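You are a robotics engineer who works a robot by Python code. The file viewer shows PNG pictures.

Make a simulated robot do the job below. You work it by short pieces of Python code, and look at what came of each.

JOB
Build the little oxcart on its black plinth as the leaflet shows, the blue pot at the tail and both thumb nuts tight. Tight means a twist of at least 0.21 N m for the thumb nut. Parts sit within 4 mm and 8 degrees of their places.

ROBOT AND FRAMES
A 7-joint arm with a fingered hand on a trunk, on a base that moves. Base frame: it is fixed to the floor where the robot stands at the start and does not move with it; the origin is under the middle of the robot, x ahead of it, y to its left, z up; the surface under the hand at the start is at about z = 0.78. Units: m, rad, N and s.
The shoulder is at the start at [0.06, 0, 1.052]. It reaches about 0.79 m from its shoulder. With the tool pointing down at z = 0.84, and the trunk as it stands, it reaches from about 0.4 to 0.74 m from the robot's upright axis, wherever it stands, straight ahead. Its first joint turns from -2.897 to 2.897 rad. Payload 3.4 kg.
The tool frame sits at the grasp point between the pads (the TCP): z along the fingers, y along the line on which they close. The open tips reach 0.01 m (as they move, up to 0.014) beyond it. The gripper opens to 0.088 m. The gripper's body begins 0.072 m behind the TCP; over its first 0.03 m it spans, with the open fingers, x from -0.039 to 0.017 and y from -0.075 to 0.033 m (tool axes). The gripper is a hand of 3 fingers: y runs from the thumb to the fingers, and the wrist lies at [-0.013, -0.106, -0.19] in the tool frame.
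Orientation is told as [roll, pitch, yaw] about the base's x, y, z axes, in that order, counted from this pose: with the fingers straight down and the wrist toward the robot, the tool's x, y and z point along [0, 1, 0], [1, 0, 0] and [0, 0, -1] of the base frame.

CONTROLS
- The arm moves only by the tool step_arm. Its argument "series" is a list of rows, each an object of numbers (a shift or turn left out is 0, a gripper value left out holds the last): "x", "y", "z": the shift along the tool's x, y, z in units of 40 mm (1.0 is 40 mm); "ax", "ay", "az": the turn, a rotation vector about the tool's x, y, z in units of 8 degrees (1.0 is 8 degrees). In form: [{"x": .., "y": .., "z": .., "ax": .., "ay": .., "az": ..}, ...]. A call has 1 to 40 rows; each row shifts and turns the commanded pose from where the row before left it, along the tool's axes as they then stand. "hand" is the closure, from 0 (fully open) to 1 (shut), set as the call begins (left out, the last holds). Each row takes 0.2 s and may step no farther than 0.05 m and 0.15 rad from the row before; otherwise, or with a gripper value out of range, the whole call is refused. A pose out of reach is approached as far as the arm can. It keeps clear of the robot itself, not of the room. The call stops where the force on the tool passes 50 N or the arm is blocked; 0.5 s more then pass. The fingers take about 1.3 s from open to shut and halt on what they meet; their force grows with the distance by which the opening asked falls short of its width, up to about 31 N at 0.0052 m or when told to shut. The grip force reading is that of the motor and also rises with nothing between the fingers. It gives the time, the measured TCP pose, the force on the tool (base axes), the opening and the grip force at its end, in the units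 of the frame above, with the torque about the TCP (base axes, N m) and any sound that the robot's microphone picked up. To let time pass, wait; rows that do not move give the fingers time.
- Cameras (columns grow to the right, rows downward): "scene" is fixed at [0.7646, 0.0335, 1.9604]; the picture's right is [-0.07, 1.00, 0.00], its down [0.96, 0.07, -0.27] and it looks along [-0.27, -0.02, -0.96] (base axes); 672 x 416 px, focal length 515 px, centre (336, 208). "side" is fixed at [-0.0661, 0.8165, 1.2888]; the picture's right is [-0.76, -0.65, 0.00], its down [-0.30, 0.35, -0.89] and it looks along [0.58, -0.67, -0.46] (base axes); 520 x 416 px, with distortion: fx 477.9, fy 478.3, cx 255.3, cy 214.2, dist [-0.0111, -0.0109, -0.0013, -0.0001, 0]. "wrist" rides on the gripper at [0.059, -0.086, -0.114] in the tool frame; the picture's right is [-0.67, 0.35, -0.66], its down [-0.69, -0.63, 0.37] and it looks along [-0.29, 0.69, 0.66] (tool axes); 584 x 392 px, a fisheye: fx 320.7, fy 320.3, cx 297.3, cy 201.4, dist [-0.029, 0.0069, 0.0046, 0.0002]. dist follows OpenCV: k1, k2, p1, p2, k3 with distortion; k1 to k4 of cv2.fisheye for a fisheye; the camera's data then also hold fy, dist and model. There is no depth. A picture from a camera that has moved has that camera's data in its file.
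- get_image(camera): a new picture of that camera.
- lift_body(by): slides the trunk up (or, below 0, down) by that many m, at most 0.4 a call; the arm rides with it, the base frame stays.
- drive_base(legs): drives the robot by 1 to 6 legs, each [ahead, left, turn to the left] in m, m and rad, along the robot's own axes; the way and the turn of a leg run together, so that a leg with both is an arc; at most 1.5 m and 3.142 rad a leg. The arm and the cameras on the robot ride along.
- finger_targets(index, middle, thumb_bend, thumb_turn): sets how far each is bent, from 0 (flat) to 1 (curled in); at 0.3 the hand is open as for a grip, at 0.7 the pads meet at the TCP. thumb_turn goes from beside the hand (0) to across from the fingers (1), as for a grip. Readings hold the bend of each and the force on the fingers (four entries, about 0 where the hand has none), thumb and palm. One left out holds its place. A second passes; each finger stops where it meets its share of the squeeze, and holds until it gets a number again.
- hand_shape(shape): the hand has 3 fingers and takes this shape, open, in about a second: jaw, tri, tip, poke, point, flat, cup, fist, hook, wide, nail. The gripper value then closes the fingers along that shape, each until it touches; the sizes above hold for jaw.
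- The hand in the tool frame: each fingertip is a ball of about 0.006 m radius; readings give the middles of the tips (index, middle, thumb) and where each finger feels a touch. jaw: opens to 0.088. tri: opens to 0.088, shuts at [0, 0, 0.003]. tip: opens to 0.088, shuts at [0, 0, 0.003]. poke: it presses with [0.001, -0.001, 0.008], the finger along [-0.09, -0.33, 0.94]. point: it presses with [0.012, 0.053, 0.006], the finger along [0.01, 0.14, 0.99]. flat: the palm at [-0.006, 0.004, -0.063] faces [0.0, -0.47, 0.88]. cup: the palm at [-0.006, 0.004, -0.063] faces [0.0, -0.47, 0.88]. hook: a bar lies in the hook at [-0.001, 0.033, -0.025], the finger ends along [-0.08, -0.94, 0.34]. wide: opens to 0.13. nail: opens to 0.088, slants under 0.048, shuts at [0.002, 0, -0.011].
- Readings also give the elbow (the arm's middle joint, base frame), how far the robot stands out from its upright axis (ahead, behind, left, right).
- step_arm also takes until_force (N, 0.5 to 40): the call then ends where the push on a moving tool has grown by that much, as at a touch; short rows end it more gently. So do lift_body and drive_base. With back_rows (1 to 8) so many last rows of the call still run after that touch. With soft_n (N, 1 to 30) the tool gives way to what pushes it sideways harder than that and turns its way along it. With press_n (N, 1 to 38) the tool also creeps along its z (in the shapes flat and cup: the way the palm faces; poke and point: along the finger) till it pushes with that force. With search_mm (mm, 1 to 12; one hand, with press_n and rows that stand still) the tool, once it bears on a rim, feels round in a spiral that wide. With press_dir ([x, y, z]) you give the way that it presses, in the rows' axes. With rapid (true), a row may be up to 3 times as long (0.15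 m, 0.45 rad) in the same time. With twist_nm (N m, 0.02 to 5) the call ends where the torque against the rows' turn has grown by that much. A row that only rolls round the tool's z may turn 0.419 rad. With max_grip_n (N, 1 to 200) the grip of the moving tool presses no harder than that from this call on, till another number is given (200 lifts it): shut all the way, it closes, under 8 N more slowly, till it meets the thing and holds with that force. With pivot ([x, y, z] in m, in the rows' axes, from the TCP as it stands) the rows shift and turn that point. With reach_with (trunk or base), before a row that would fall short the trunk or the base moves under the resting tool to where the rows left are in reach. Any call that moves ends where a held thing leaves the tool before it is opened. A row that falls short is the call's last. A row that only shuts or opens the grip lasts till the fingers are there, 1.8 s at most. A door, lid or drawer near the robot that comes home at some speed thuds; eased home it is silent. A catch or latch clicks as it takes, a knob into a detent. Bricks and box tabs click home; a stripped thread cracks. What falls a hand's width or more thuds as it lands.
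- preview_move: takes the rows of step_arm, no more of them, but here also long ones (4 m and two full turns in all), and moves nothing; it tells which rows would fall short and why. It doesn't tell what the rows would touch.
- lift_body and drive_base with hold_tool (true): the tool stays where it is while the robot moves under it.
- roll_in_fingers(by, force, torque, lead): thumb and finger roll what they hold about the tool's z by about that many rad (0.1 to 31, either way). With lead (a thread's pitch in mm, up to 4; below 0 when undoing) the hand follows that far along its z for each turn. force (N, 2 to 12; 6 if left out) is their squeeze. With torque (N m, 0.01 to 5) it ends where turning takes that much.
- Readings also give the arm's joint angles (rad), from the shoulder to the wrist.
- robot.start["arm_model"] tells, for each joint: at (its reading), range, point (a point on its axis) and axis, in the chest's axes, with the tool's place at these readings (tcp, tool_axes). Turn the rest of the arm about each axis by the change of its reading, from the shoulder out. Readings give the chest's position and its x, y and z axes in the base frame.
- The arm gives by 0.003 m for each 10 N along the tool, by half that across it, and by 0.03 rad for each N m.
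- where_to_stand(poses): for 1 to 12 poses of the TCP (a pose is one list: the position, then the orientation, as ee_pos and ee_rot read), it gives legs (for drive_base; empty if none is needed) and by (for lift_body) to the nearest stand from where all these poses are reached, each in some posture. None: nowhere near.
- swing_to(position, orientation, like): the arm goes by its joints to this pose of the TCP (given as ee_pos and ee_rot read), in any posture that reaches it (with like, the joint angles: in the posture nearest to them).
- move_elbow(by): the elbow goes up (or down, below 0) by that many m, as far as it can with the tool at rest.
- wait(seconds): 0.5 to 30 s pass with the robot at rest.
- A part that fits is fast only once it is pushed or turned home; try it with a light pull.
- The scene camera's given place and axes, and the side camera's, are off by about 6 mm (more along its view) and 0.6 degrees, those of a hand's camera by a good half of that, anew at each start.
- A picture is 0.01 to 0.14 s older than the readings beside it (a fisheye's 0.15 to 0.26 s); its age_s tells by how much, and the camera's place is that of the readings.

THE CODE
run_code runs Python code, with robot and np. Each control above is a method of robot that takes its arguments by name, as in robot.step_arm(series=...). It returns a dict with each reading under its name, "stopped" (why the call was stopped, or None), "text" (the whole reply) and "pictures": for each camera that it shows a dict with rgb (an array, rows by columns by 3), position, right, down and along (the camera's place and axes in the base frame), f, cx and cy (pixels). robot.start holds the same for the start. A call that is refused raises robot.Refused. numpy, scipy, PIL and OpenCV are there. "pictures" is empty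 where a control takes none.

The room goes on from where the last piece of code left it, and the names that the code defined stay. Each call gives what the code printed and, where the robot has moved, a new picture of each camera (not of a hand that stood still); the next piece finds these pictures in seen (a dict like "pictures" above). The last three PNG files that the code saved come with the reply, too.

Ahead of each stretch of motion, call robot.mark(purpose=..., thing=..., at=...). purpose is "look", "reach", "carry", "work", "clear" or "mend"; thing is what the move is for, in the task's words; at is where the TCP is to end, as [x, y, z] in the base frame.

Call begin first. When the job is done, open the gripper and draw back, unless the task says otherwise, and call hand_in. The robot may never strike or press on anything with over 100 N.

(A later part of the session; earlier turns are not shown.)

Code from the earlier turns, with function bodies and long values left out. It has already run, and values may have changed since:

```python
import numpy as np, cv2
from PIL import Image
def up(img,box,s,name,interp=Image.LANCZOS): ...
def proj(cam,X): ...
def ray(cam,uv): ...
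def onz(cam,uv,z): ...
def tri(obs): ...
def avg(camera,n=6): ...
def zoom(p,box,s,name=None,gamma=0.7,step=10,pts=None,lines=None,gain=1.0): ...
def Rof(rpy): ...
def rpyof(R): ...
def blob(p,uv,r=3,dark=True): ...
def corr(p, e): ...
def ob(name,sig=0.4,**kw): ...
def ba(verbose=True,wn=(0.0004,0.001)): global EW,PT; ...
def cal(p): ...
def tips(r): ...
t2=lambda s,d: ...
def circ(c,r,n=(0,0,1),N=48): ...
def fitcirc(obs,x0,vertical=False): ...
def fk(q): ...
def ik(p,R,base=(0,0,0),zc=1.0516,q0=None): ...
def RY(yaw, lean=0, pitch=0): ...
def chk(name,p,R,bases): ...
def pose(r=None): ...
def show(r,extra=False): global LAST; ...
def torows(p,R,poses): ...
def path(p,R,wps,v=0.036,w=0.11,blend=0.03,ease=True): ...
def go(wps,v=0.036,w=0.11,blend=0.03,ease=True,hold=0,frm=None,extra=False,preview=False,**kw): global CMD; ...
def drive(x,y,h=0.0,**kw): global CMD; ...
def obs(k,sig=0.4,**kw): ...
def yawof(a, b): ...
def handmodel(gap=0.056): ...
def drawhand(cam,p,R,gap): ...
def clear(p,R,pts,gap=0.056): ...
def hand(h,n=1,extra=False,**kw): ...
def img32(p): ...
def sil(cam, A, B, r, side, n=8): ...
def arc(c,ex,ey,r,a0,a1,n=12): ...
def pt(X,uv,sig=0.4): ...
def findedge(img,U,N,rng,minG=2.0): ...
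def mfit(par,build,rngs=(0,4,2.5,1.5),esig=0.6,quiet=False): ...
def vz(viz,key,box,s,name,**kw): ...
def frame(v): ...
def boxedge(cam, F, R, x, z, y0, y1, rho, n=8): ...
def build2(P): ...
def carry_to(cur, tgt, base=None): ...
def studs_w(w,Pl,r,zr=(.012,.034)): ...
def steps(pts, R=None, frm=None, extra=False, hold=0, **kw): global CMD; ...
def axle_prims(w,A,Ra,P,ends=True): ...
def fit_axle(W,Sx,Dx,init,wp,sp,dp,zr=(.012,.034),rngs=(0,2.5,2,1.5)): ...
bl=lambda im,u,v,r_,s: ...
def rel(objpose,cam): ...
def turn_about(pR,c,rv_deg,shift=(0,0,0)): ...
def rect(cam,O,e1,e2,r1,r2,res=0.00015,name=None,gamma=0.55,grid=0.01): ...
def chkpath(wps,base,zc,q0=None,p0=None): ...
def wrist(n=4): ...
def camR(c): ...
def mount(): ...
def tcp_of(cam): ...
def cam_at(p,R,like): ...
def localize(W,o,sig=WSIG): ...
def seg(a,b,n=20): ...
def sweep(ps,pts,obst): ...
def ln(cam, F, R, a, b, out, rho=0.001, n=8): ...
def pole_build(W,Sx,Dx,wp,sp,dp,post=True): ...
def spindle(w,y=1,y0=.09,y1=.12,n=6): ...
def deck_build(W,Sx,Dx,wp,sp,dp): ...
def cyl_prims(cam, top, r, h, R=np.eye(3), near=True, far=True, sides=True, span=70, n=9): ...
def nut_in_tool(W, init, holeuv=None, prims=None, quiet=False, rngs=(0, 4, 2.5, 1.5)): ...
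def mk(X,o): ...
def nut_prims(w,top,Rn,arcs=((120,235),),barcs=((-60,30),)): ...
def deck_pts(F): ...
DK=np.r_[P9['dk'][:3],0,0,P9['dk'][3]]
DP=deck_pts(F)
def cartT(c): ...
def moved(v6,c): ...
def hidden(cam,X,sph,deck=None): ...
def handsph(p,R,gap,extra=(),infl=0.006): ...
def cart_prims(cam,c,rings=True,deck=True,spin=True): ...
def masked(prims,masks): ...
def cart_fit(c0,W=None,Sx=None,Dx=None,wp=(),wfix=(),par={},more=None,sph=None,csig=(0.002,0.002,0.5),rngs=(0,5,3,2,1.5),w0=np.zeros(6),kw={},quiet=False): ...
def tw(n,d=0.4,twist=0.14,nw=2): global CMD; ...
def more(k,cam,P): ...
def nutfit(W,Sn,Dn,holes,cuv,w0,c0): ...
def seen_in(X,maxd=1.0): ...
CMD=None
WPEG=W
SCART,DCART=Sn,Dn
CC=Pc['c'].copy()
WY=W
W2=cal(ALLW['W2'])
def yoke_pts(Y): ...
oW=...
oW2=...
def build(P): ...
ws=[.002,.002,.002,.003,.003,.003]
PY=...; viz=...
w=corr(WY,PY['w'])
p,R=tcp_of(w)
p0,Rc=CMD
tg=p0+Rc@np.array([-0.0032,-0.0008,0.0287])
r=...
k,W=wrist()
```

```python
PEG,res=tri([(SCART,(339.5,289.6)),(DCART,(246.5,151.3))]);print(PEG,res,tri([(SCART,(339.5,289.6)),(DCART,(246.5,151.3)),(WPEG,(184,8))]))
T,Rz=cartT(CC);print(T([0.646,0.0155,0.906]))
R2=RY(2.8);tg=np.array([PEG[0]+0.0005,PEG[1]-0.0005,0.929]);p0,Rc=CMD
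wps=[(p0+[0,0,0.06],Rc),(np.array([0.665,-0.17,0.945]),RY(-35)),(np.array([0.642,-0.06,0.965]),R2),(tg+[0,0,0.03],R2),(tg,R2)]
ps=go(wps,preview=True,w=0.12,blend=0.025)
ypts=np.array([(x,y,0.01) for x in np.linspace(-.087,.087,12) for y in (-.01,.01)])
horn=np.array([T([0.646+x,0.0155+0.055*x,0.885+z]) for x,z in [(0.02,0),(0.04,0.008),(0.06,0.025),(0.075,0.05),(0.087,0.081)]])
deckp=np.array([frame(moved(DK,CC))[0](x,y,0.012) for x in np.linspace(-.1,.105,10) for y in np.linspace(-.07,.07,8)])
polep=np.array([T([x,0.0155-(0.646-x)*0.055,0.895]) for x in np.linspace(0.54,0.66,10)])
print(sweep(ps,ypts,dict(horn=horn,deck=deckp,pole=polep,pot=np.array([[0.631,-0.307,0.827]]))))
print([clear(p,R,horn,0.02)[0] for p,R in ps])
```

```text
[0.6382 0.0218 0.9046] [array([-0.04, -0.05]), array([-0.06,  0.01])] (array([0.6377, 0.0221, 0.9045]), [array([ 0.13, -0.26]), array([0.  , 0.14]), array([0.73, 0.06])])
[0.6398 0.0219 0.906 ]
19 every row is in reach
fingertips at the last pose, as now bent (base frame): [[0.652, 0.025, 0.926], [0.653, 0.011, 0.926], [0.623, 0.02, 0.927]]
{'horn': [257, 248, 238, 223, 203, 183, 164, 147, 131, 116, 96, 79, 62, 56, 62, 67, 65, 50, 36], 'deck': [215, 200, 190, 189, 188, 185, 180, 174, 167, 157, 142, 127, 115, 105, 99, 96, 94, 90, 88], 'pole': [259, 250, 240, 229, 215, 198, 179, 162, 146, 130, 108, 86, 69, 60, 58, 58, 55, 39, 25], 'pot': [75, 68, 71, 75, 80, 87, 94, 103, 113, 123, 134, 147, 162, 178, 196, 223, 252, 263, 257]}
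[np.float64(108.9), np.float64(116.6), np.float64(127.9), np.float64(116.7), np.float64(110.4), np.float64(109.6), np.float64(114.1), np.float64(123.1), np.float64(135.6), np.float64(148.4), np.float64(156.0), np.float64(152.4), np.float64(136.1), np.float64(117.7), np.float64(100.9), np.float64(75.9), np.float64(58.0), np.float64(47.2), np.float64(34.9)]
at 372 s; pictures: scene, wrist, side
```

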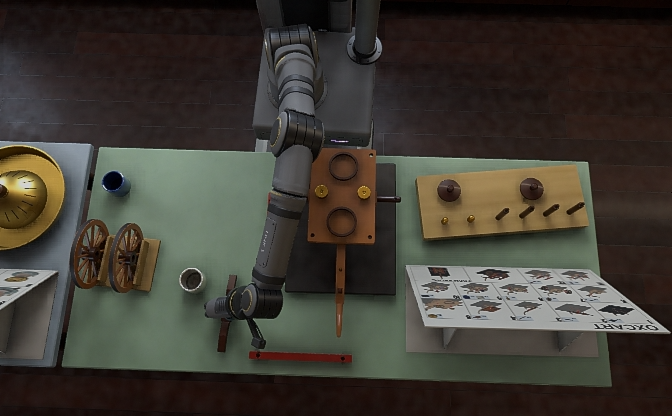

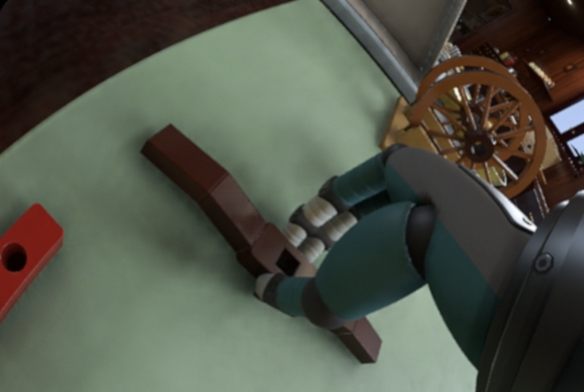

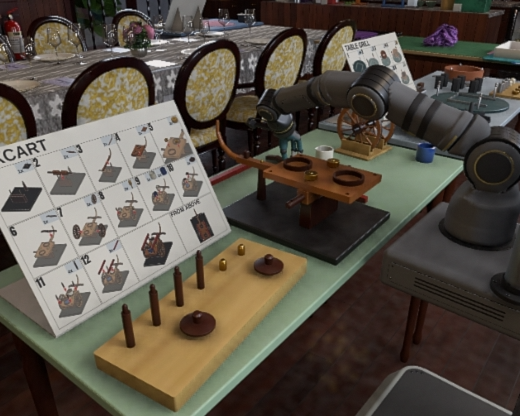

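```python
tg[2]=0.941
wps=[(p0+[0,0,0.06],Rc),(np.array([0.665,-0.17,0.945]),RY(-35)),(np.array([0.642,-0.06,0.968]),R2),(tg+[0,0,0.022],R2),(tg,R2)]
robot.mark(purpose='carry',thing='yoke',at=[float(tg[0]),float(tg[1]),0.903])
r=go(wps,w=0.12,blend=0.025,hold=2)
k,W=wrist();Sn=cal(avg('scene',4));Dn=cal(avg('side',4))
zoom(W,(100,100,420,392),3.6,'a.png');zoom(Dn,(205,105,295,180),12,'b.png',gamma=0.55);zoom(Sn,(290,250,390,345),10,'c.png')
```

```text
t 376.5 stop None pos [0.6406, 0.0198, 0.9404] rpy [0.17 0.23 2.58] F [-0.1, 0.0, -0.8] T [-0.01, 0.01, 0.02] gap 0.0153 grip 19.7 q [-0.36  0.31 -0.08  1.62 -0.22  0.59  0.4 ]
  rows 21 err mm [ 1.9 -1.5 -0.6] deg [ 0.16  0.24 -0.22]
at 377 s; pictures: scene, wrist, side, a.png, b.png, c.png
```

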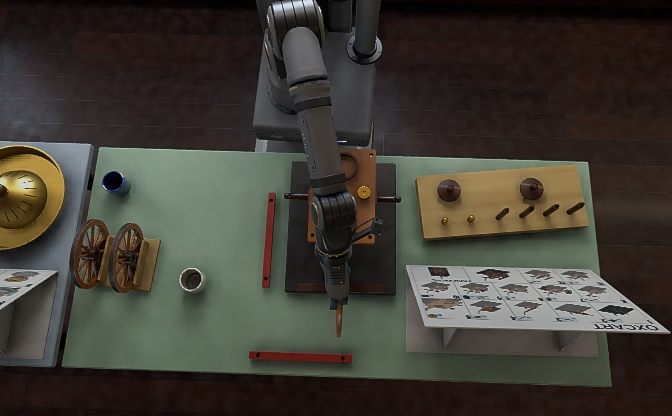

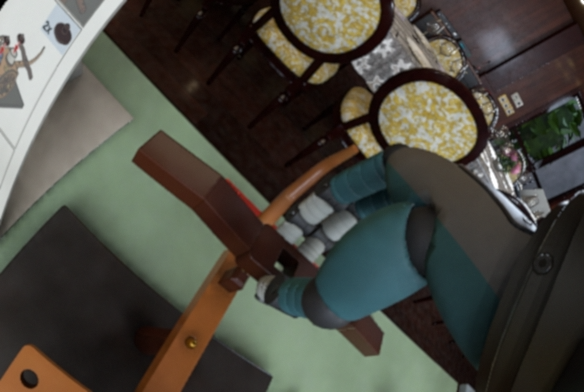

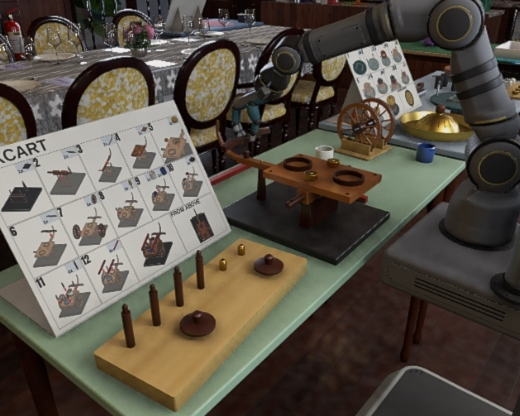

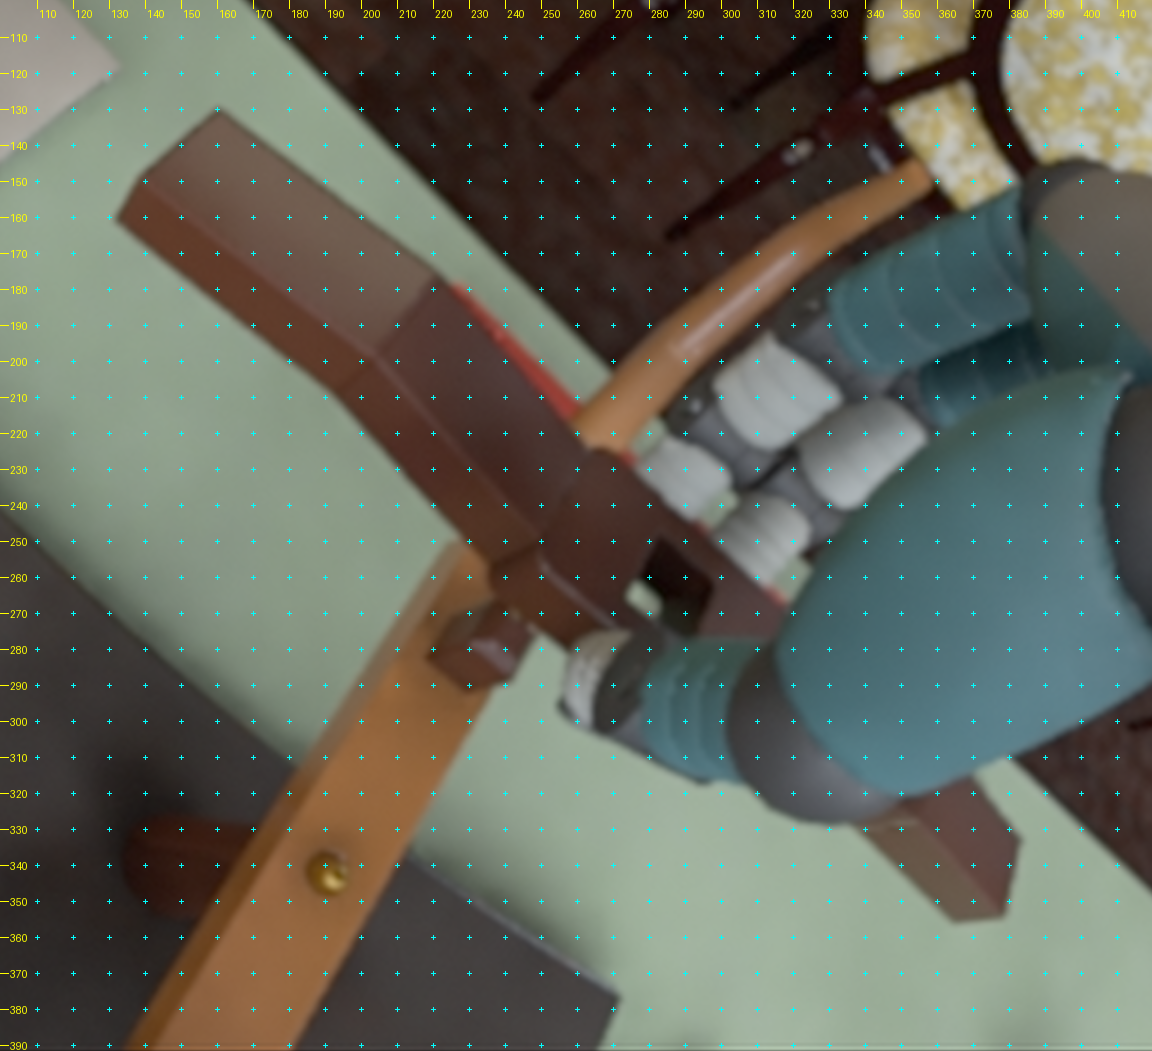

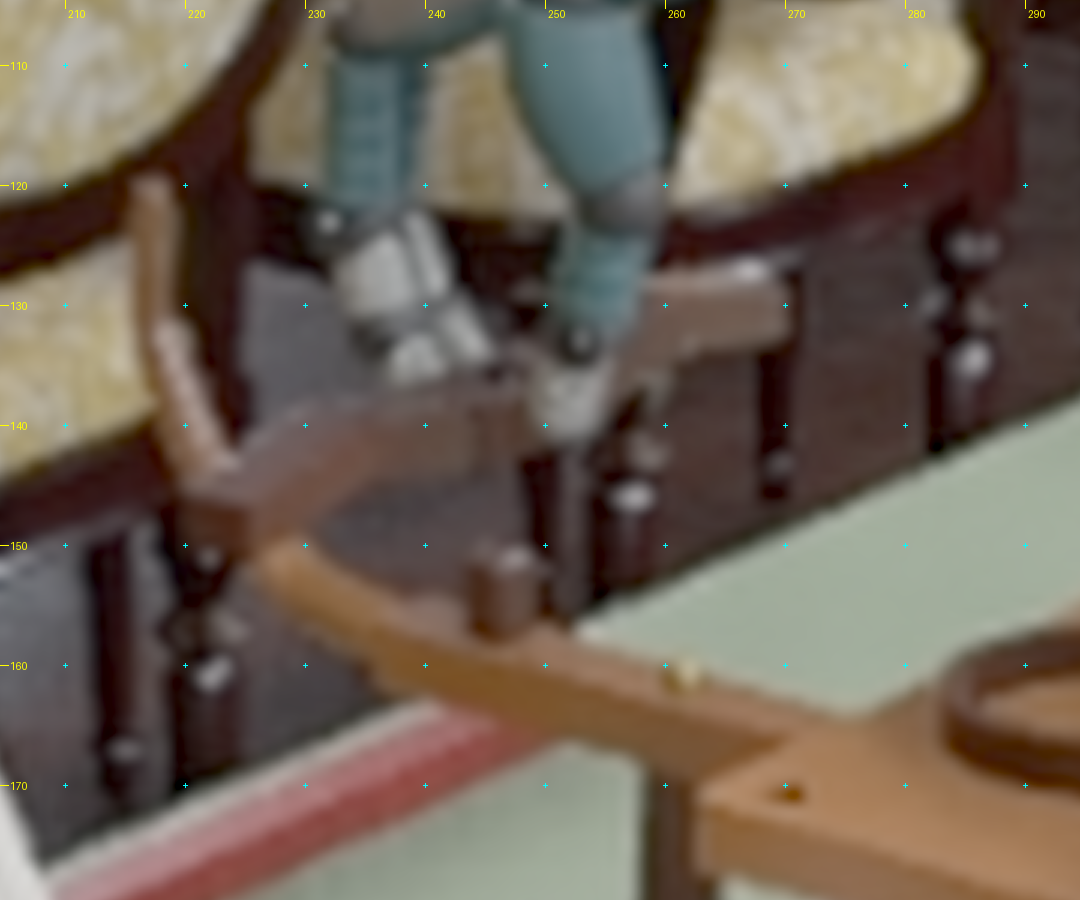

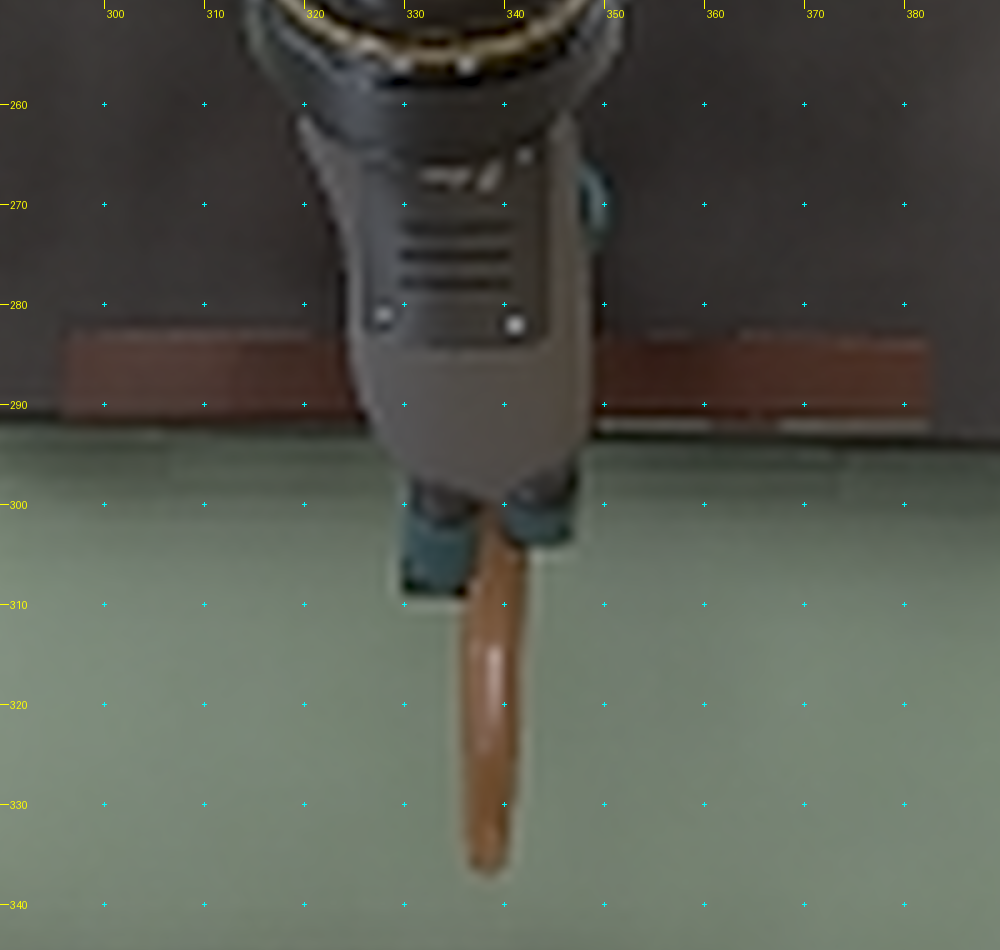

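```python
zoom(W,(205,215,325,305),9.5,'a.png',gamma=0.45);zoom(W,(120,120,240,220),9,'b.png',gamma=0.55);zoom(W,(325,305,395,365),12,'c.png',gamma=0.55)
```

```text
at 377 s; pictures: a.png, b.png, c.png
```

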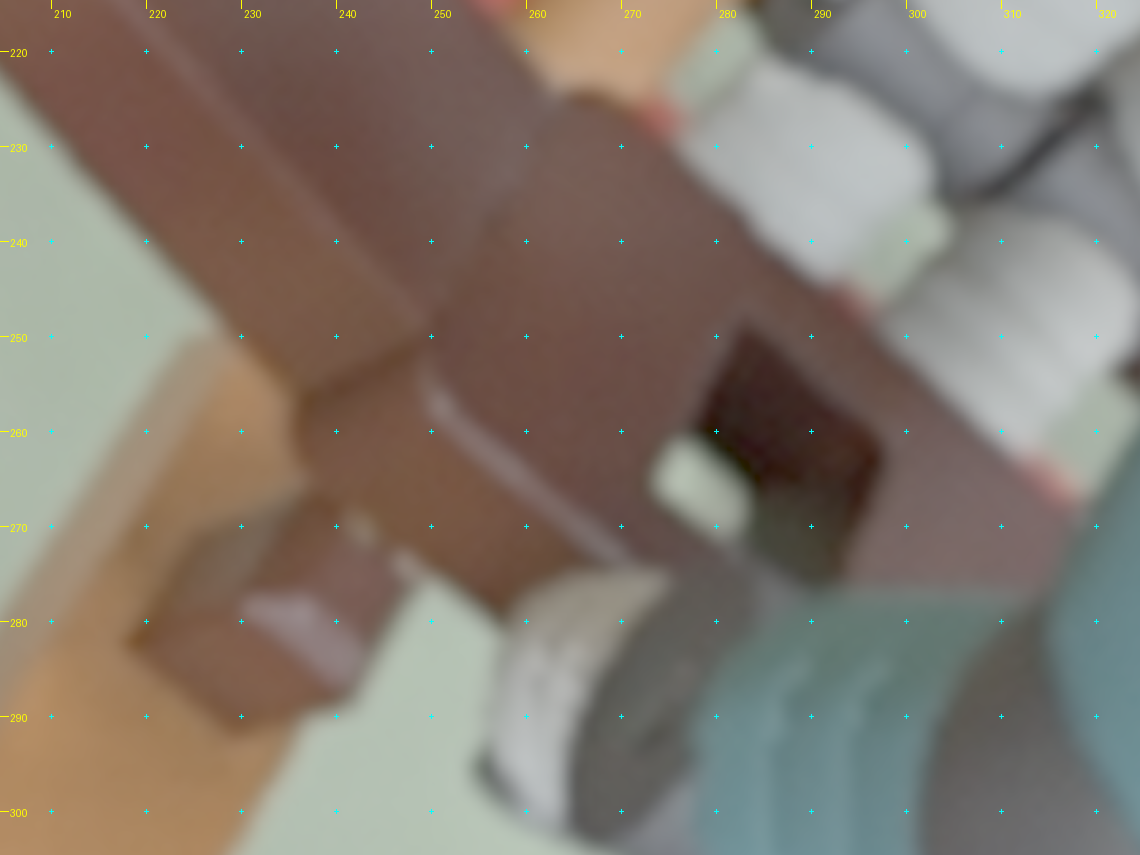

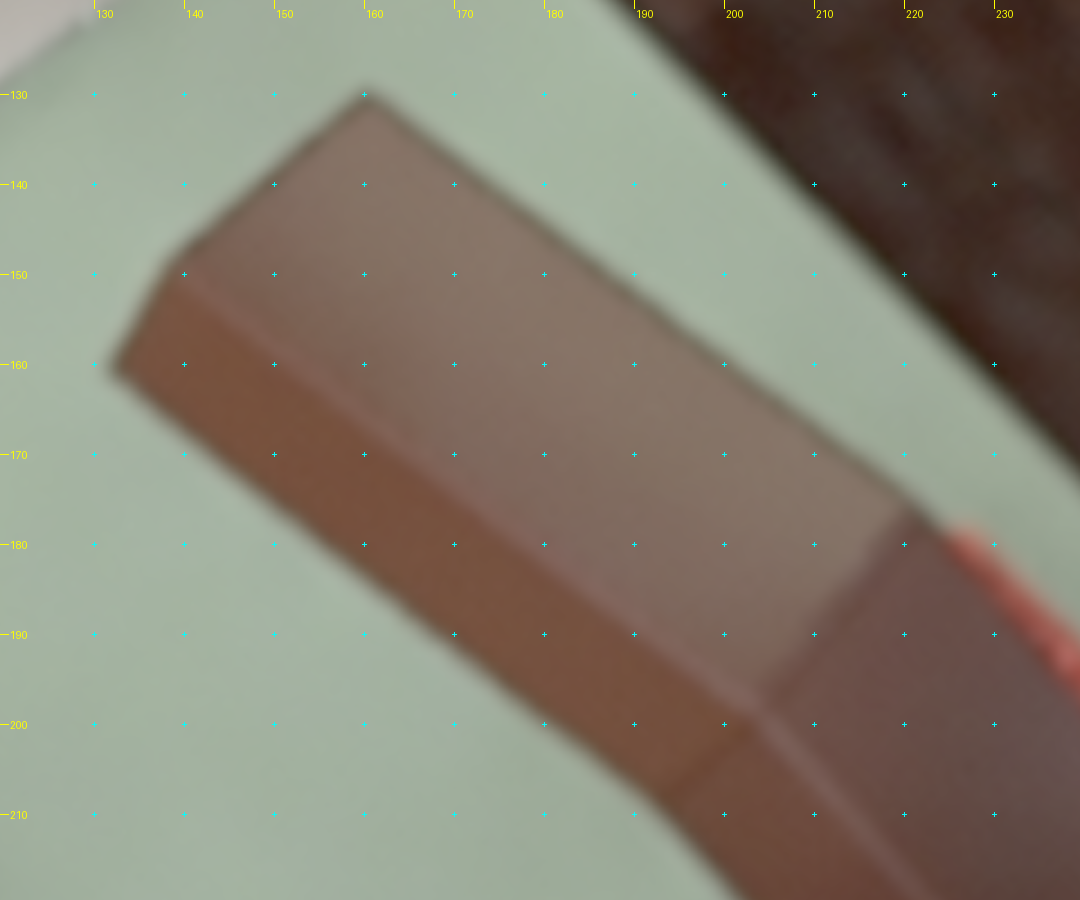

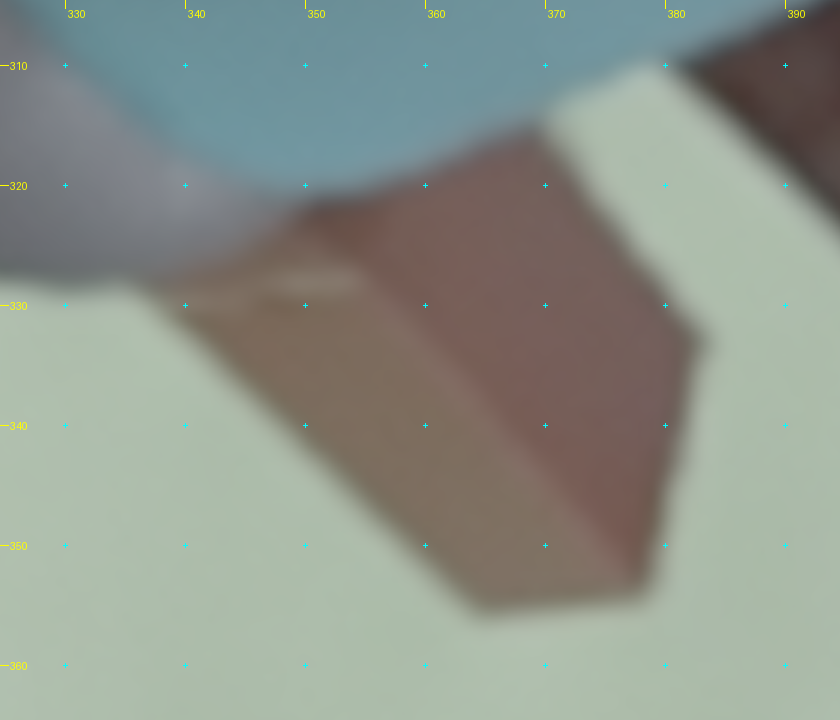

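```python
YQ=yoke_pts(PY)
oW={'et+-':(160.2,128.5),'et++':(138.6,148.3),'eb++':(131.3,160.7),'pt+-':(220.3,175.4),'pt++':(203.8,198.8),'pb++':(192.7,209),'et--':(383.8,332.7),'et-+':(378.7,354.7),'eb-+':(364.3,356.3),'pt-+':(355,327.6),'pb-+':(339.5,331),'h+-':(282.8,248),'h--':(297.8,261.7),'h++':(272.8,265.3)}
def more(k,cam,P):
    Fy,Ry_=frame(P['y']);T,Rz=cartT(P['c']);G,Rg=frame(np.r_[P['pg'][:3],0,0,P['pg'][3]]);a=P['pa'];h=P['ph']
    if k=='W':
        o=[pt(Fy(*YQ[n]),uv,0.6) for n,uv in oW.items()]
        o+=[pt(G(-a,a,0),(217.5,282.3),0.6),pt(G(-a,-a,0),(229.8,292.3),0.6),pt(G(a,a,0),(225.3,271.3),1.0),pt(G(-a,a,h),(229.8,278.3),0.7),pt(G(-a,-a,h),(241.5,289.2),0.7),pt(G(a,-a,h),(248.8,277),0.8),pt(G(a,a,h),(236.5,266.5),1.0)]
        o+=[ln(cam,G,Rg,(-.07,-P['pw'],0),(-.012,-P['pw'],0),(0,-1,1),n=10),ln(cam,G,Rg,(-.07,P['pw'],-P['pt']),(0.01,P['pw'],-P['pt']),(0,1,-1),n=12),pt(T(PT['post'])-[0,0,0.002],(190.5,341.5),1.5)]
        return o
    if k=='S': return [pt(G(0,0,h),(339.5,289.6),0.5)][:0]+[pt(Fy(PY['ex'],0,PY['ez']),(382.4,287.9),0.5),pt(Fy(-PY['ex'],0,PY['ez']),(296.3,286.7),0.6)]
    if k=='D': return [pt(G(0,0,h+0.001),(246.5,151.3),0.4),pt(G(-a,a,0),(246,158.2),0.6),pt(Fy(*YQ['eb++']),(225.3,151.7),0.8),pt(Fy(*YQ['eb-+']),(270.3,133),0.8)]
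P17,viz=cart_fit(CC,W,Sn,Dn,[(DP['4'],blob(W,(30,379),12),0.7)],[],par=dict(y=(np.array([0.640,0.020,0.941,0,0,92.6]),[.003,.003,.003,4,4,4]),pg=(np.array([0.6385,0.0219,0.8905,2.9]),[.001,.001,.001,0.5]),pa=(0.005,0.001),ph=(0.014,0.002),pw=(0.009,0.001),pt=(0.015,0.001)),more=more,csig=(0.0004,0.0004,0.15))
vz(viz,'W',(0,100,420,392),2.8,'a.png');vz(viz,'D',(205,105,295,180),12,'b.png');vz(viz,'S',(290,250,390,345),10,'c.png')
Fy,Ry_=frame(P17['y']);print('hole bottom - peg',np.round((Fy(0,0,-0.012)-P17['pg'][:3])*1000,1),'in tool',P17['R'].T@(Fy(0,0,0)-P17['p']))
```

```text
Traceback (most recent call last):
  File "code113", line 12, in <module>
    P17,viz=cart_fit(CC,W,Sn,Dn,[(DP['4'],blob(W,(30,379),12),0.7)],[],par=dict(y=(np.array([0.640,0.020,0.941,0,0,92.6]),[.003,.003,.003,4,4,4]),pg=(np.array([0.6385,0.0219,0.8905,2.9]),[.001,.001,.001,0.5]),pa=(0.005,0.001),ph=(0.014,0.002),pw=(0.009,0.001),pt=(0.015,0.001)),more=more,csig=(0.0004,0.0004,0.15))
                                          ~~~~^^^^^^^^^^^^^^^
  File "code6", line 13, in blob
    d=np.hypot(X-u,Y-v);bg=np.median(w[(d>r-0.5)&(d<r+1)])
                                     ~^^^^^^^^^^^^^^^^^^^
IndexError: boolean index did not match indexed array along axis 0; size of axis is 27 but size of corresponding boolean axis is 29
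at 377 s; pictures: none, as the robot has not moved
```

```python
P17,viz=cart_fit(CC,W,Sn,Dn,[(DP['4'],(29.7,378.5),1.2)],[],par=dict(y=(np.array([0.640,0.020,0.941,0,0,92.6]),[.003,.003,.003,4,4,4]),pg=(np.array([0.6385,0.0219,0.8905,2.9]),[.001,.001,.001,0.5]),pa=(0.005,0.001),ph=(0.014,0.002),pw=(0.009,0.001),pt=(0.015,0.001)),more=more,csig=(0.0004,0.0004,0.15))
vz(viz,'W',(0,100,420,392),2.8,'a.png');vz(viz,'D',(205,105,295,180),12,'b.png');vz(viz,'S',(290,250,390,345),10,'c.png')
Fy,Ry_=frame(P17['y']);print('hole bottom - peg',np.round((Fy(0,0,-0.012)-P17['pg'][:3])*1000,1),'in tool',P17['R'].T@(Fy(0,0,0)-P17['p']))
```

```text
W [0.63, -0.15, -0.15, 0.36, [-0.8, -1.0], [0.1, 1.2], [-0.3, 0.2], [-0.5, -0.0], [1.2, 0.4], [-0.5, -0.4], [-0.1, -1.2], [-0.1, 0.3], [0.1, 0.2], [-0.0, 0.3], [-0.8, 0.2], [-0.4, -0.9], [-0.2, -0.4], [0.7, -0.0], [1.2, 0.1], [0.4, 0.4], [-0.2, -0.0], [0.0, -0.5], [-0.4, 0.5], [0.1, -0.2], [-0.0, -0.6], [0.5, -0.2], 0.1, 0.03, [3.0, 1.8]]
S [0.42, -0.15, -0.29, -0.59, -0.17, 0.64, -0.14, -0.05, -1.01, -0.88, -0.82, [-0.0, -0.1], [-0.6, 0.7]]
D [-0.29, -0.26, -0.6, 0.15, -0.57, -0.04, -0.22, 1.78, 0.06, -0.21, [-0.2, 0.0], [0.6, 0.1], [0.2, -0.3], [-0.1, -1.2]]
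  c [-0.0064  0.0083 -0.6356] +- [0.0002 0.0002 0.0778]
  y [ 0.6389  0.0209  0.9437  0.989   0.1032 94.0707] +- [0.0004 0.0003 0.0006 0.8361 0.2203 0.1738]
  pg [0.6379 0.0227 0.8901 2.809 ] +- [0.0005 0.0004 0.0007 0.1969]
  pa 0.0047 +- 0.0001
  ph 0.0138 +- 0.0005
  pw 0.009 +- 0.0002
  pt 0.015 +- 0.0009
  w [-0.0009 -0.0026 -0.0015  0.0008  0.0026 -0.0063] +- [0.0006 0.0005 0.0005 0.002  0.002  0.0018]
tcp [0.6398 0.0225 0.9428] [-0.18  0.12  2.72] vs cmd [1.2 1.2 1.8] vs read [-0.8  2.7  2.4]
hole bottom - peg [ 0.8 -1.9 41.6] in tool [-0.0016 -0.001  -0.0009]
at 377 s; pictures: a.png, b.png, c.png
```

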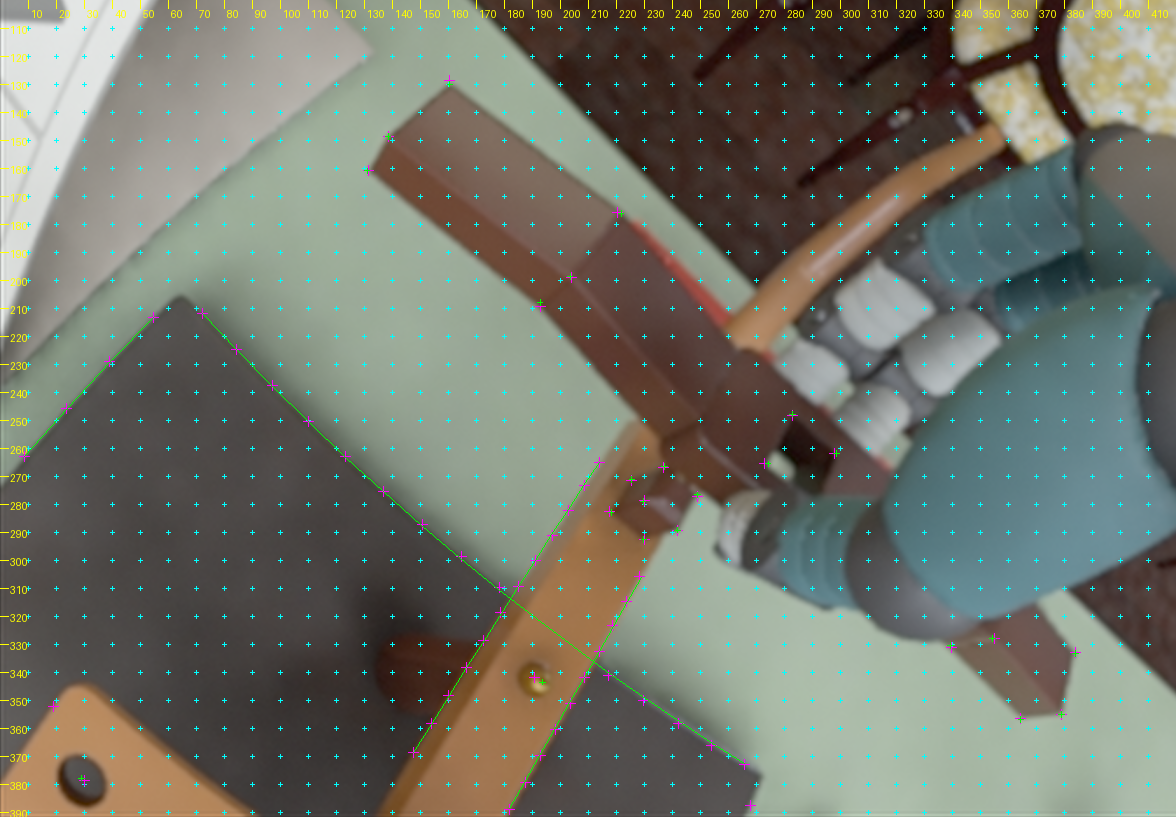

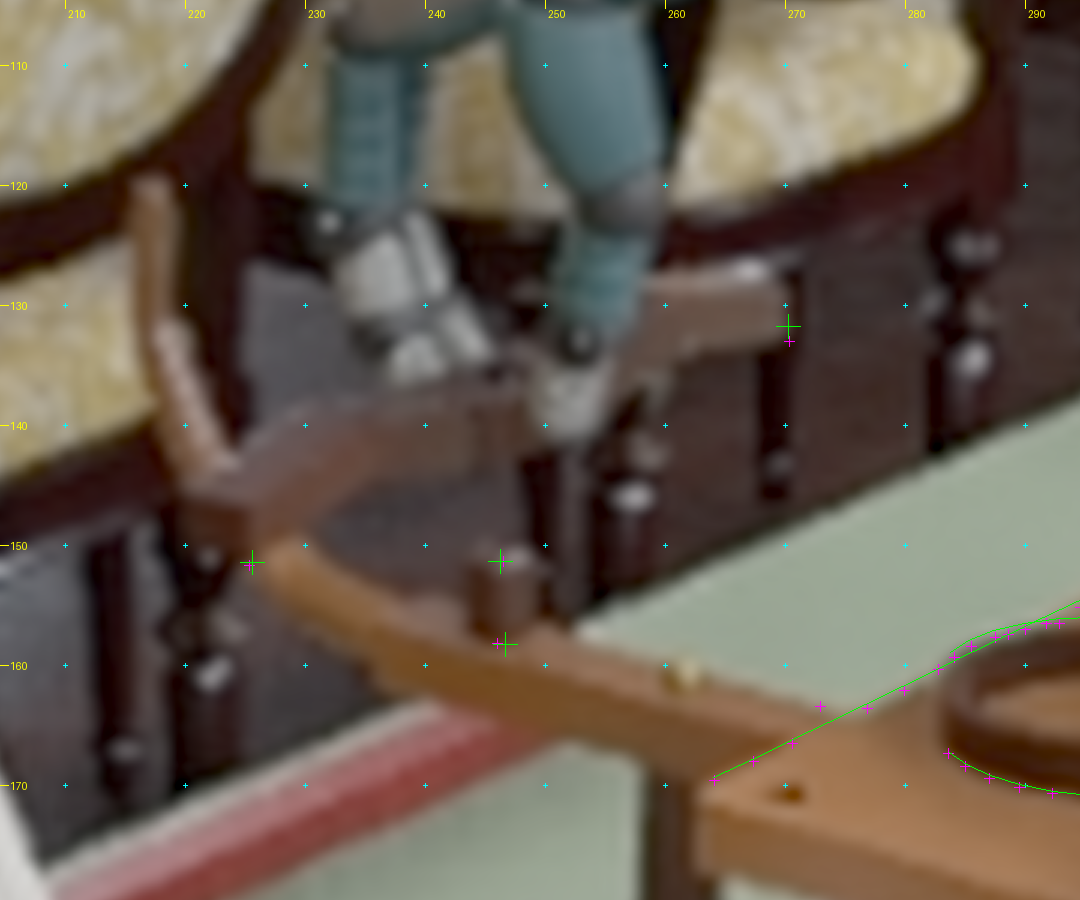

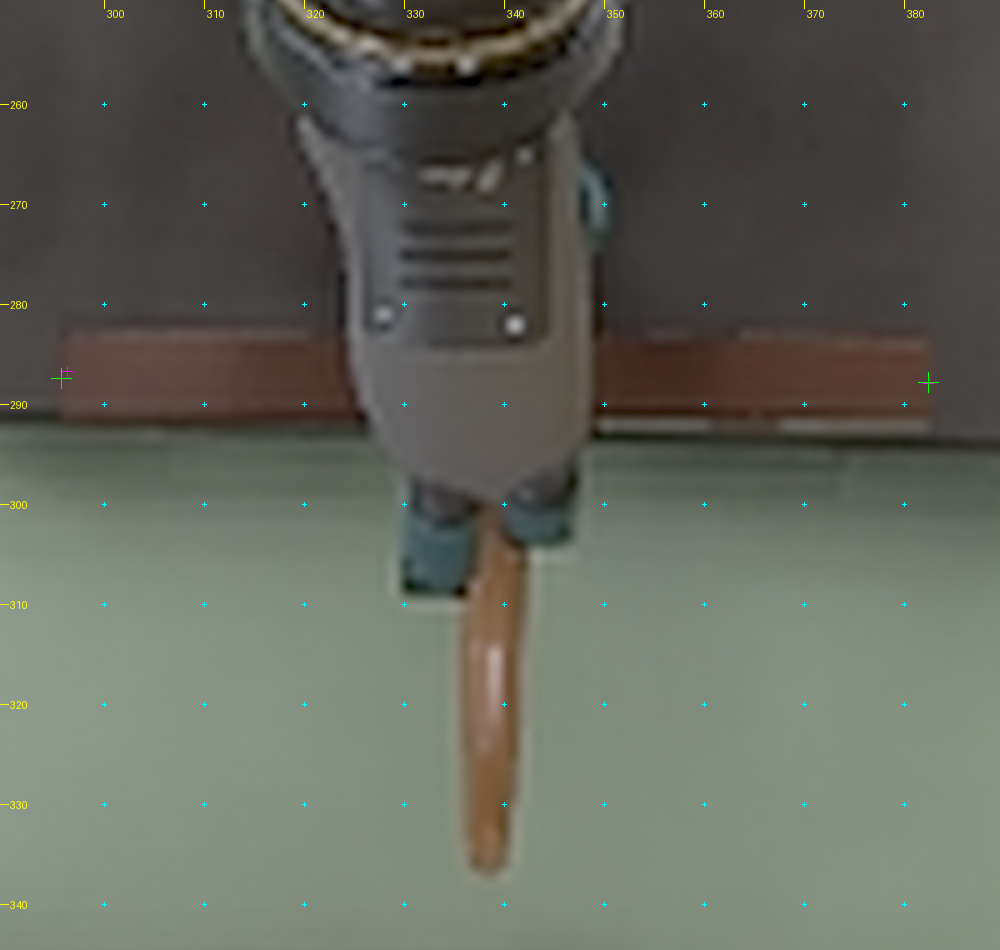

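```python
p1,R1=turn_about(CMD,CMD[0]+(Fy(0,0,0)-P17['p']),(0,0,-1.26),(-0.0008,0.0019,0))
r=steps([p1+[0,0,-z] for z in (0.006,0.014,0.020,0.0235,0.0255,0.0275,0.0295,0.032,0.035,0.0375,0.0395,0.041,0.0422,0.0434,0.0446)],R=R1,until_force=3.5,hold=1)
k,W=wrist();Dn=cal(avg('side',4))
zoom(W,(100,100,420,392),3.6,'a.png',gamma=0.5);zoom(Dn,(205,105,295,180),12,'b.png',gamma=0.55)
```

```text
t 378.8 stop stopped in row 8: the force on the tool changed by as much as was asked; the commanded pose now lies on the row's line, as far along as the tool got pos [0.6385, 0.0223, 0.9154] rpy [0.17 0.11 1.55] F [1.4, 0.6, 0.9] T [-0.01, -0.01, 0.03] gap 0.0143 grip 19.7 q [-0.39  0.34 -0.1   1.66 -0.26  0.53  0.47]
  err mm [ 0.6 -0.9 19. ] ff [12.4, 6.7, 0.1, 0.0, 16.9, 0.1] meanF None
at 379 s; pictures: scene, wrist, side, a.png, b.png
```

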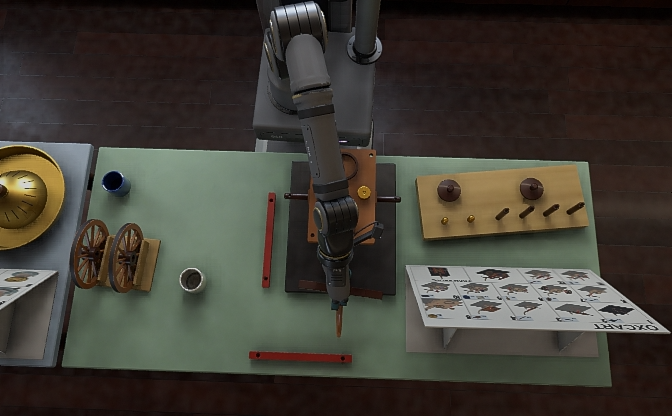

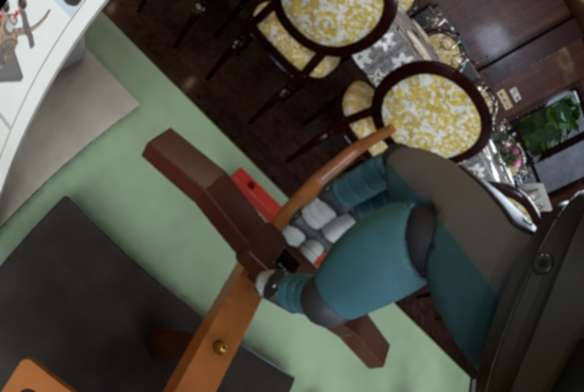

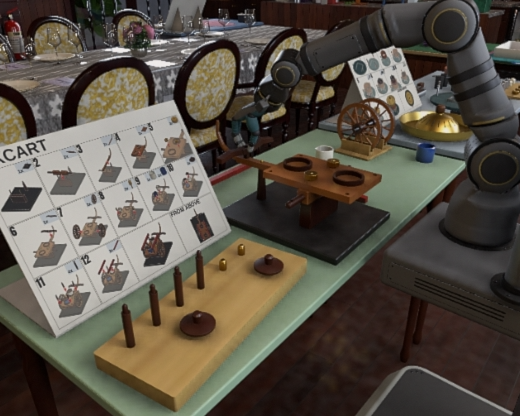

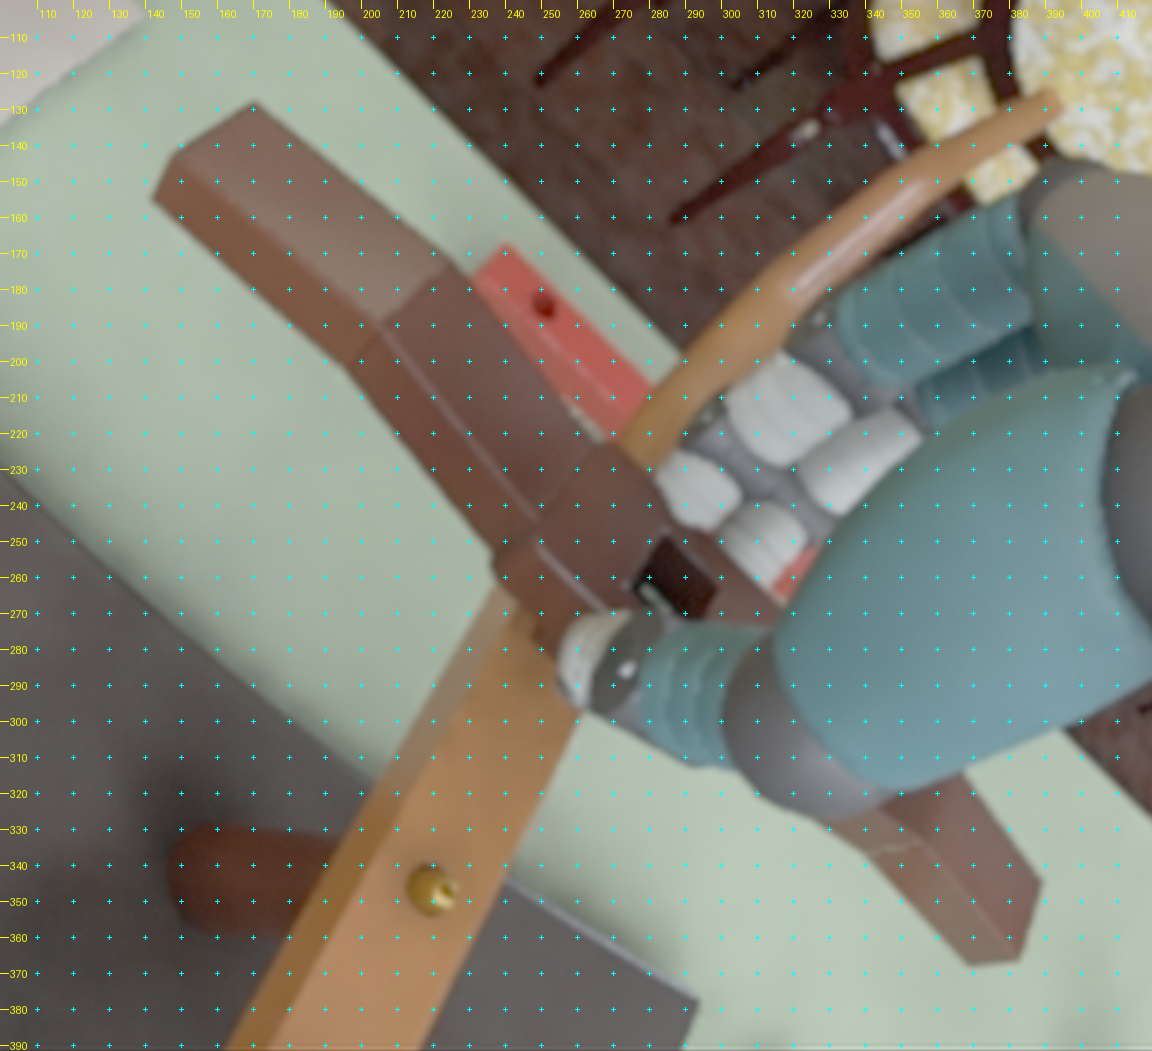

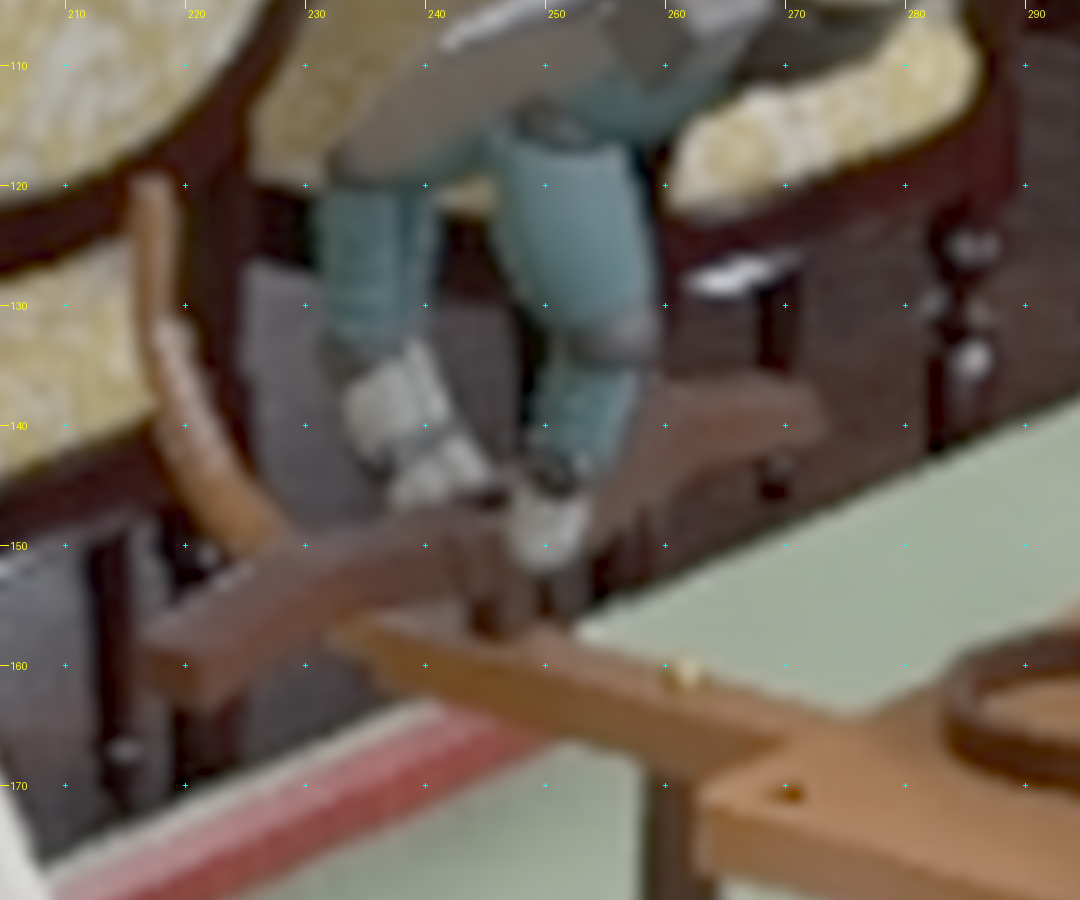

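```python
Sn=cal(avg('scene',4))
zoom(W,(215,210,325,305),10,'a.png',gamma=0.45);zoom(W,(130,115,240,215),9,'b.png',gamma=0.55)
I=Image.new('RGB',(1100,1000));I.paste(zoom(W,(325,305,400,375),8,gamma=0.55),(0,0));I.paste(zoom(Sn,(290,270,390,310),11),(0,560));I.save('c.png')
```

```text
at 379 s; pictures: a.png, b.png, c.png
```

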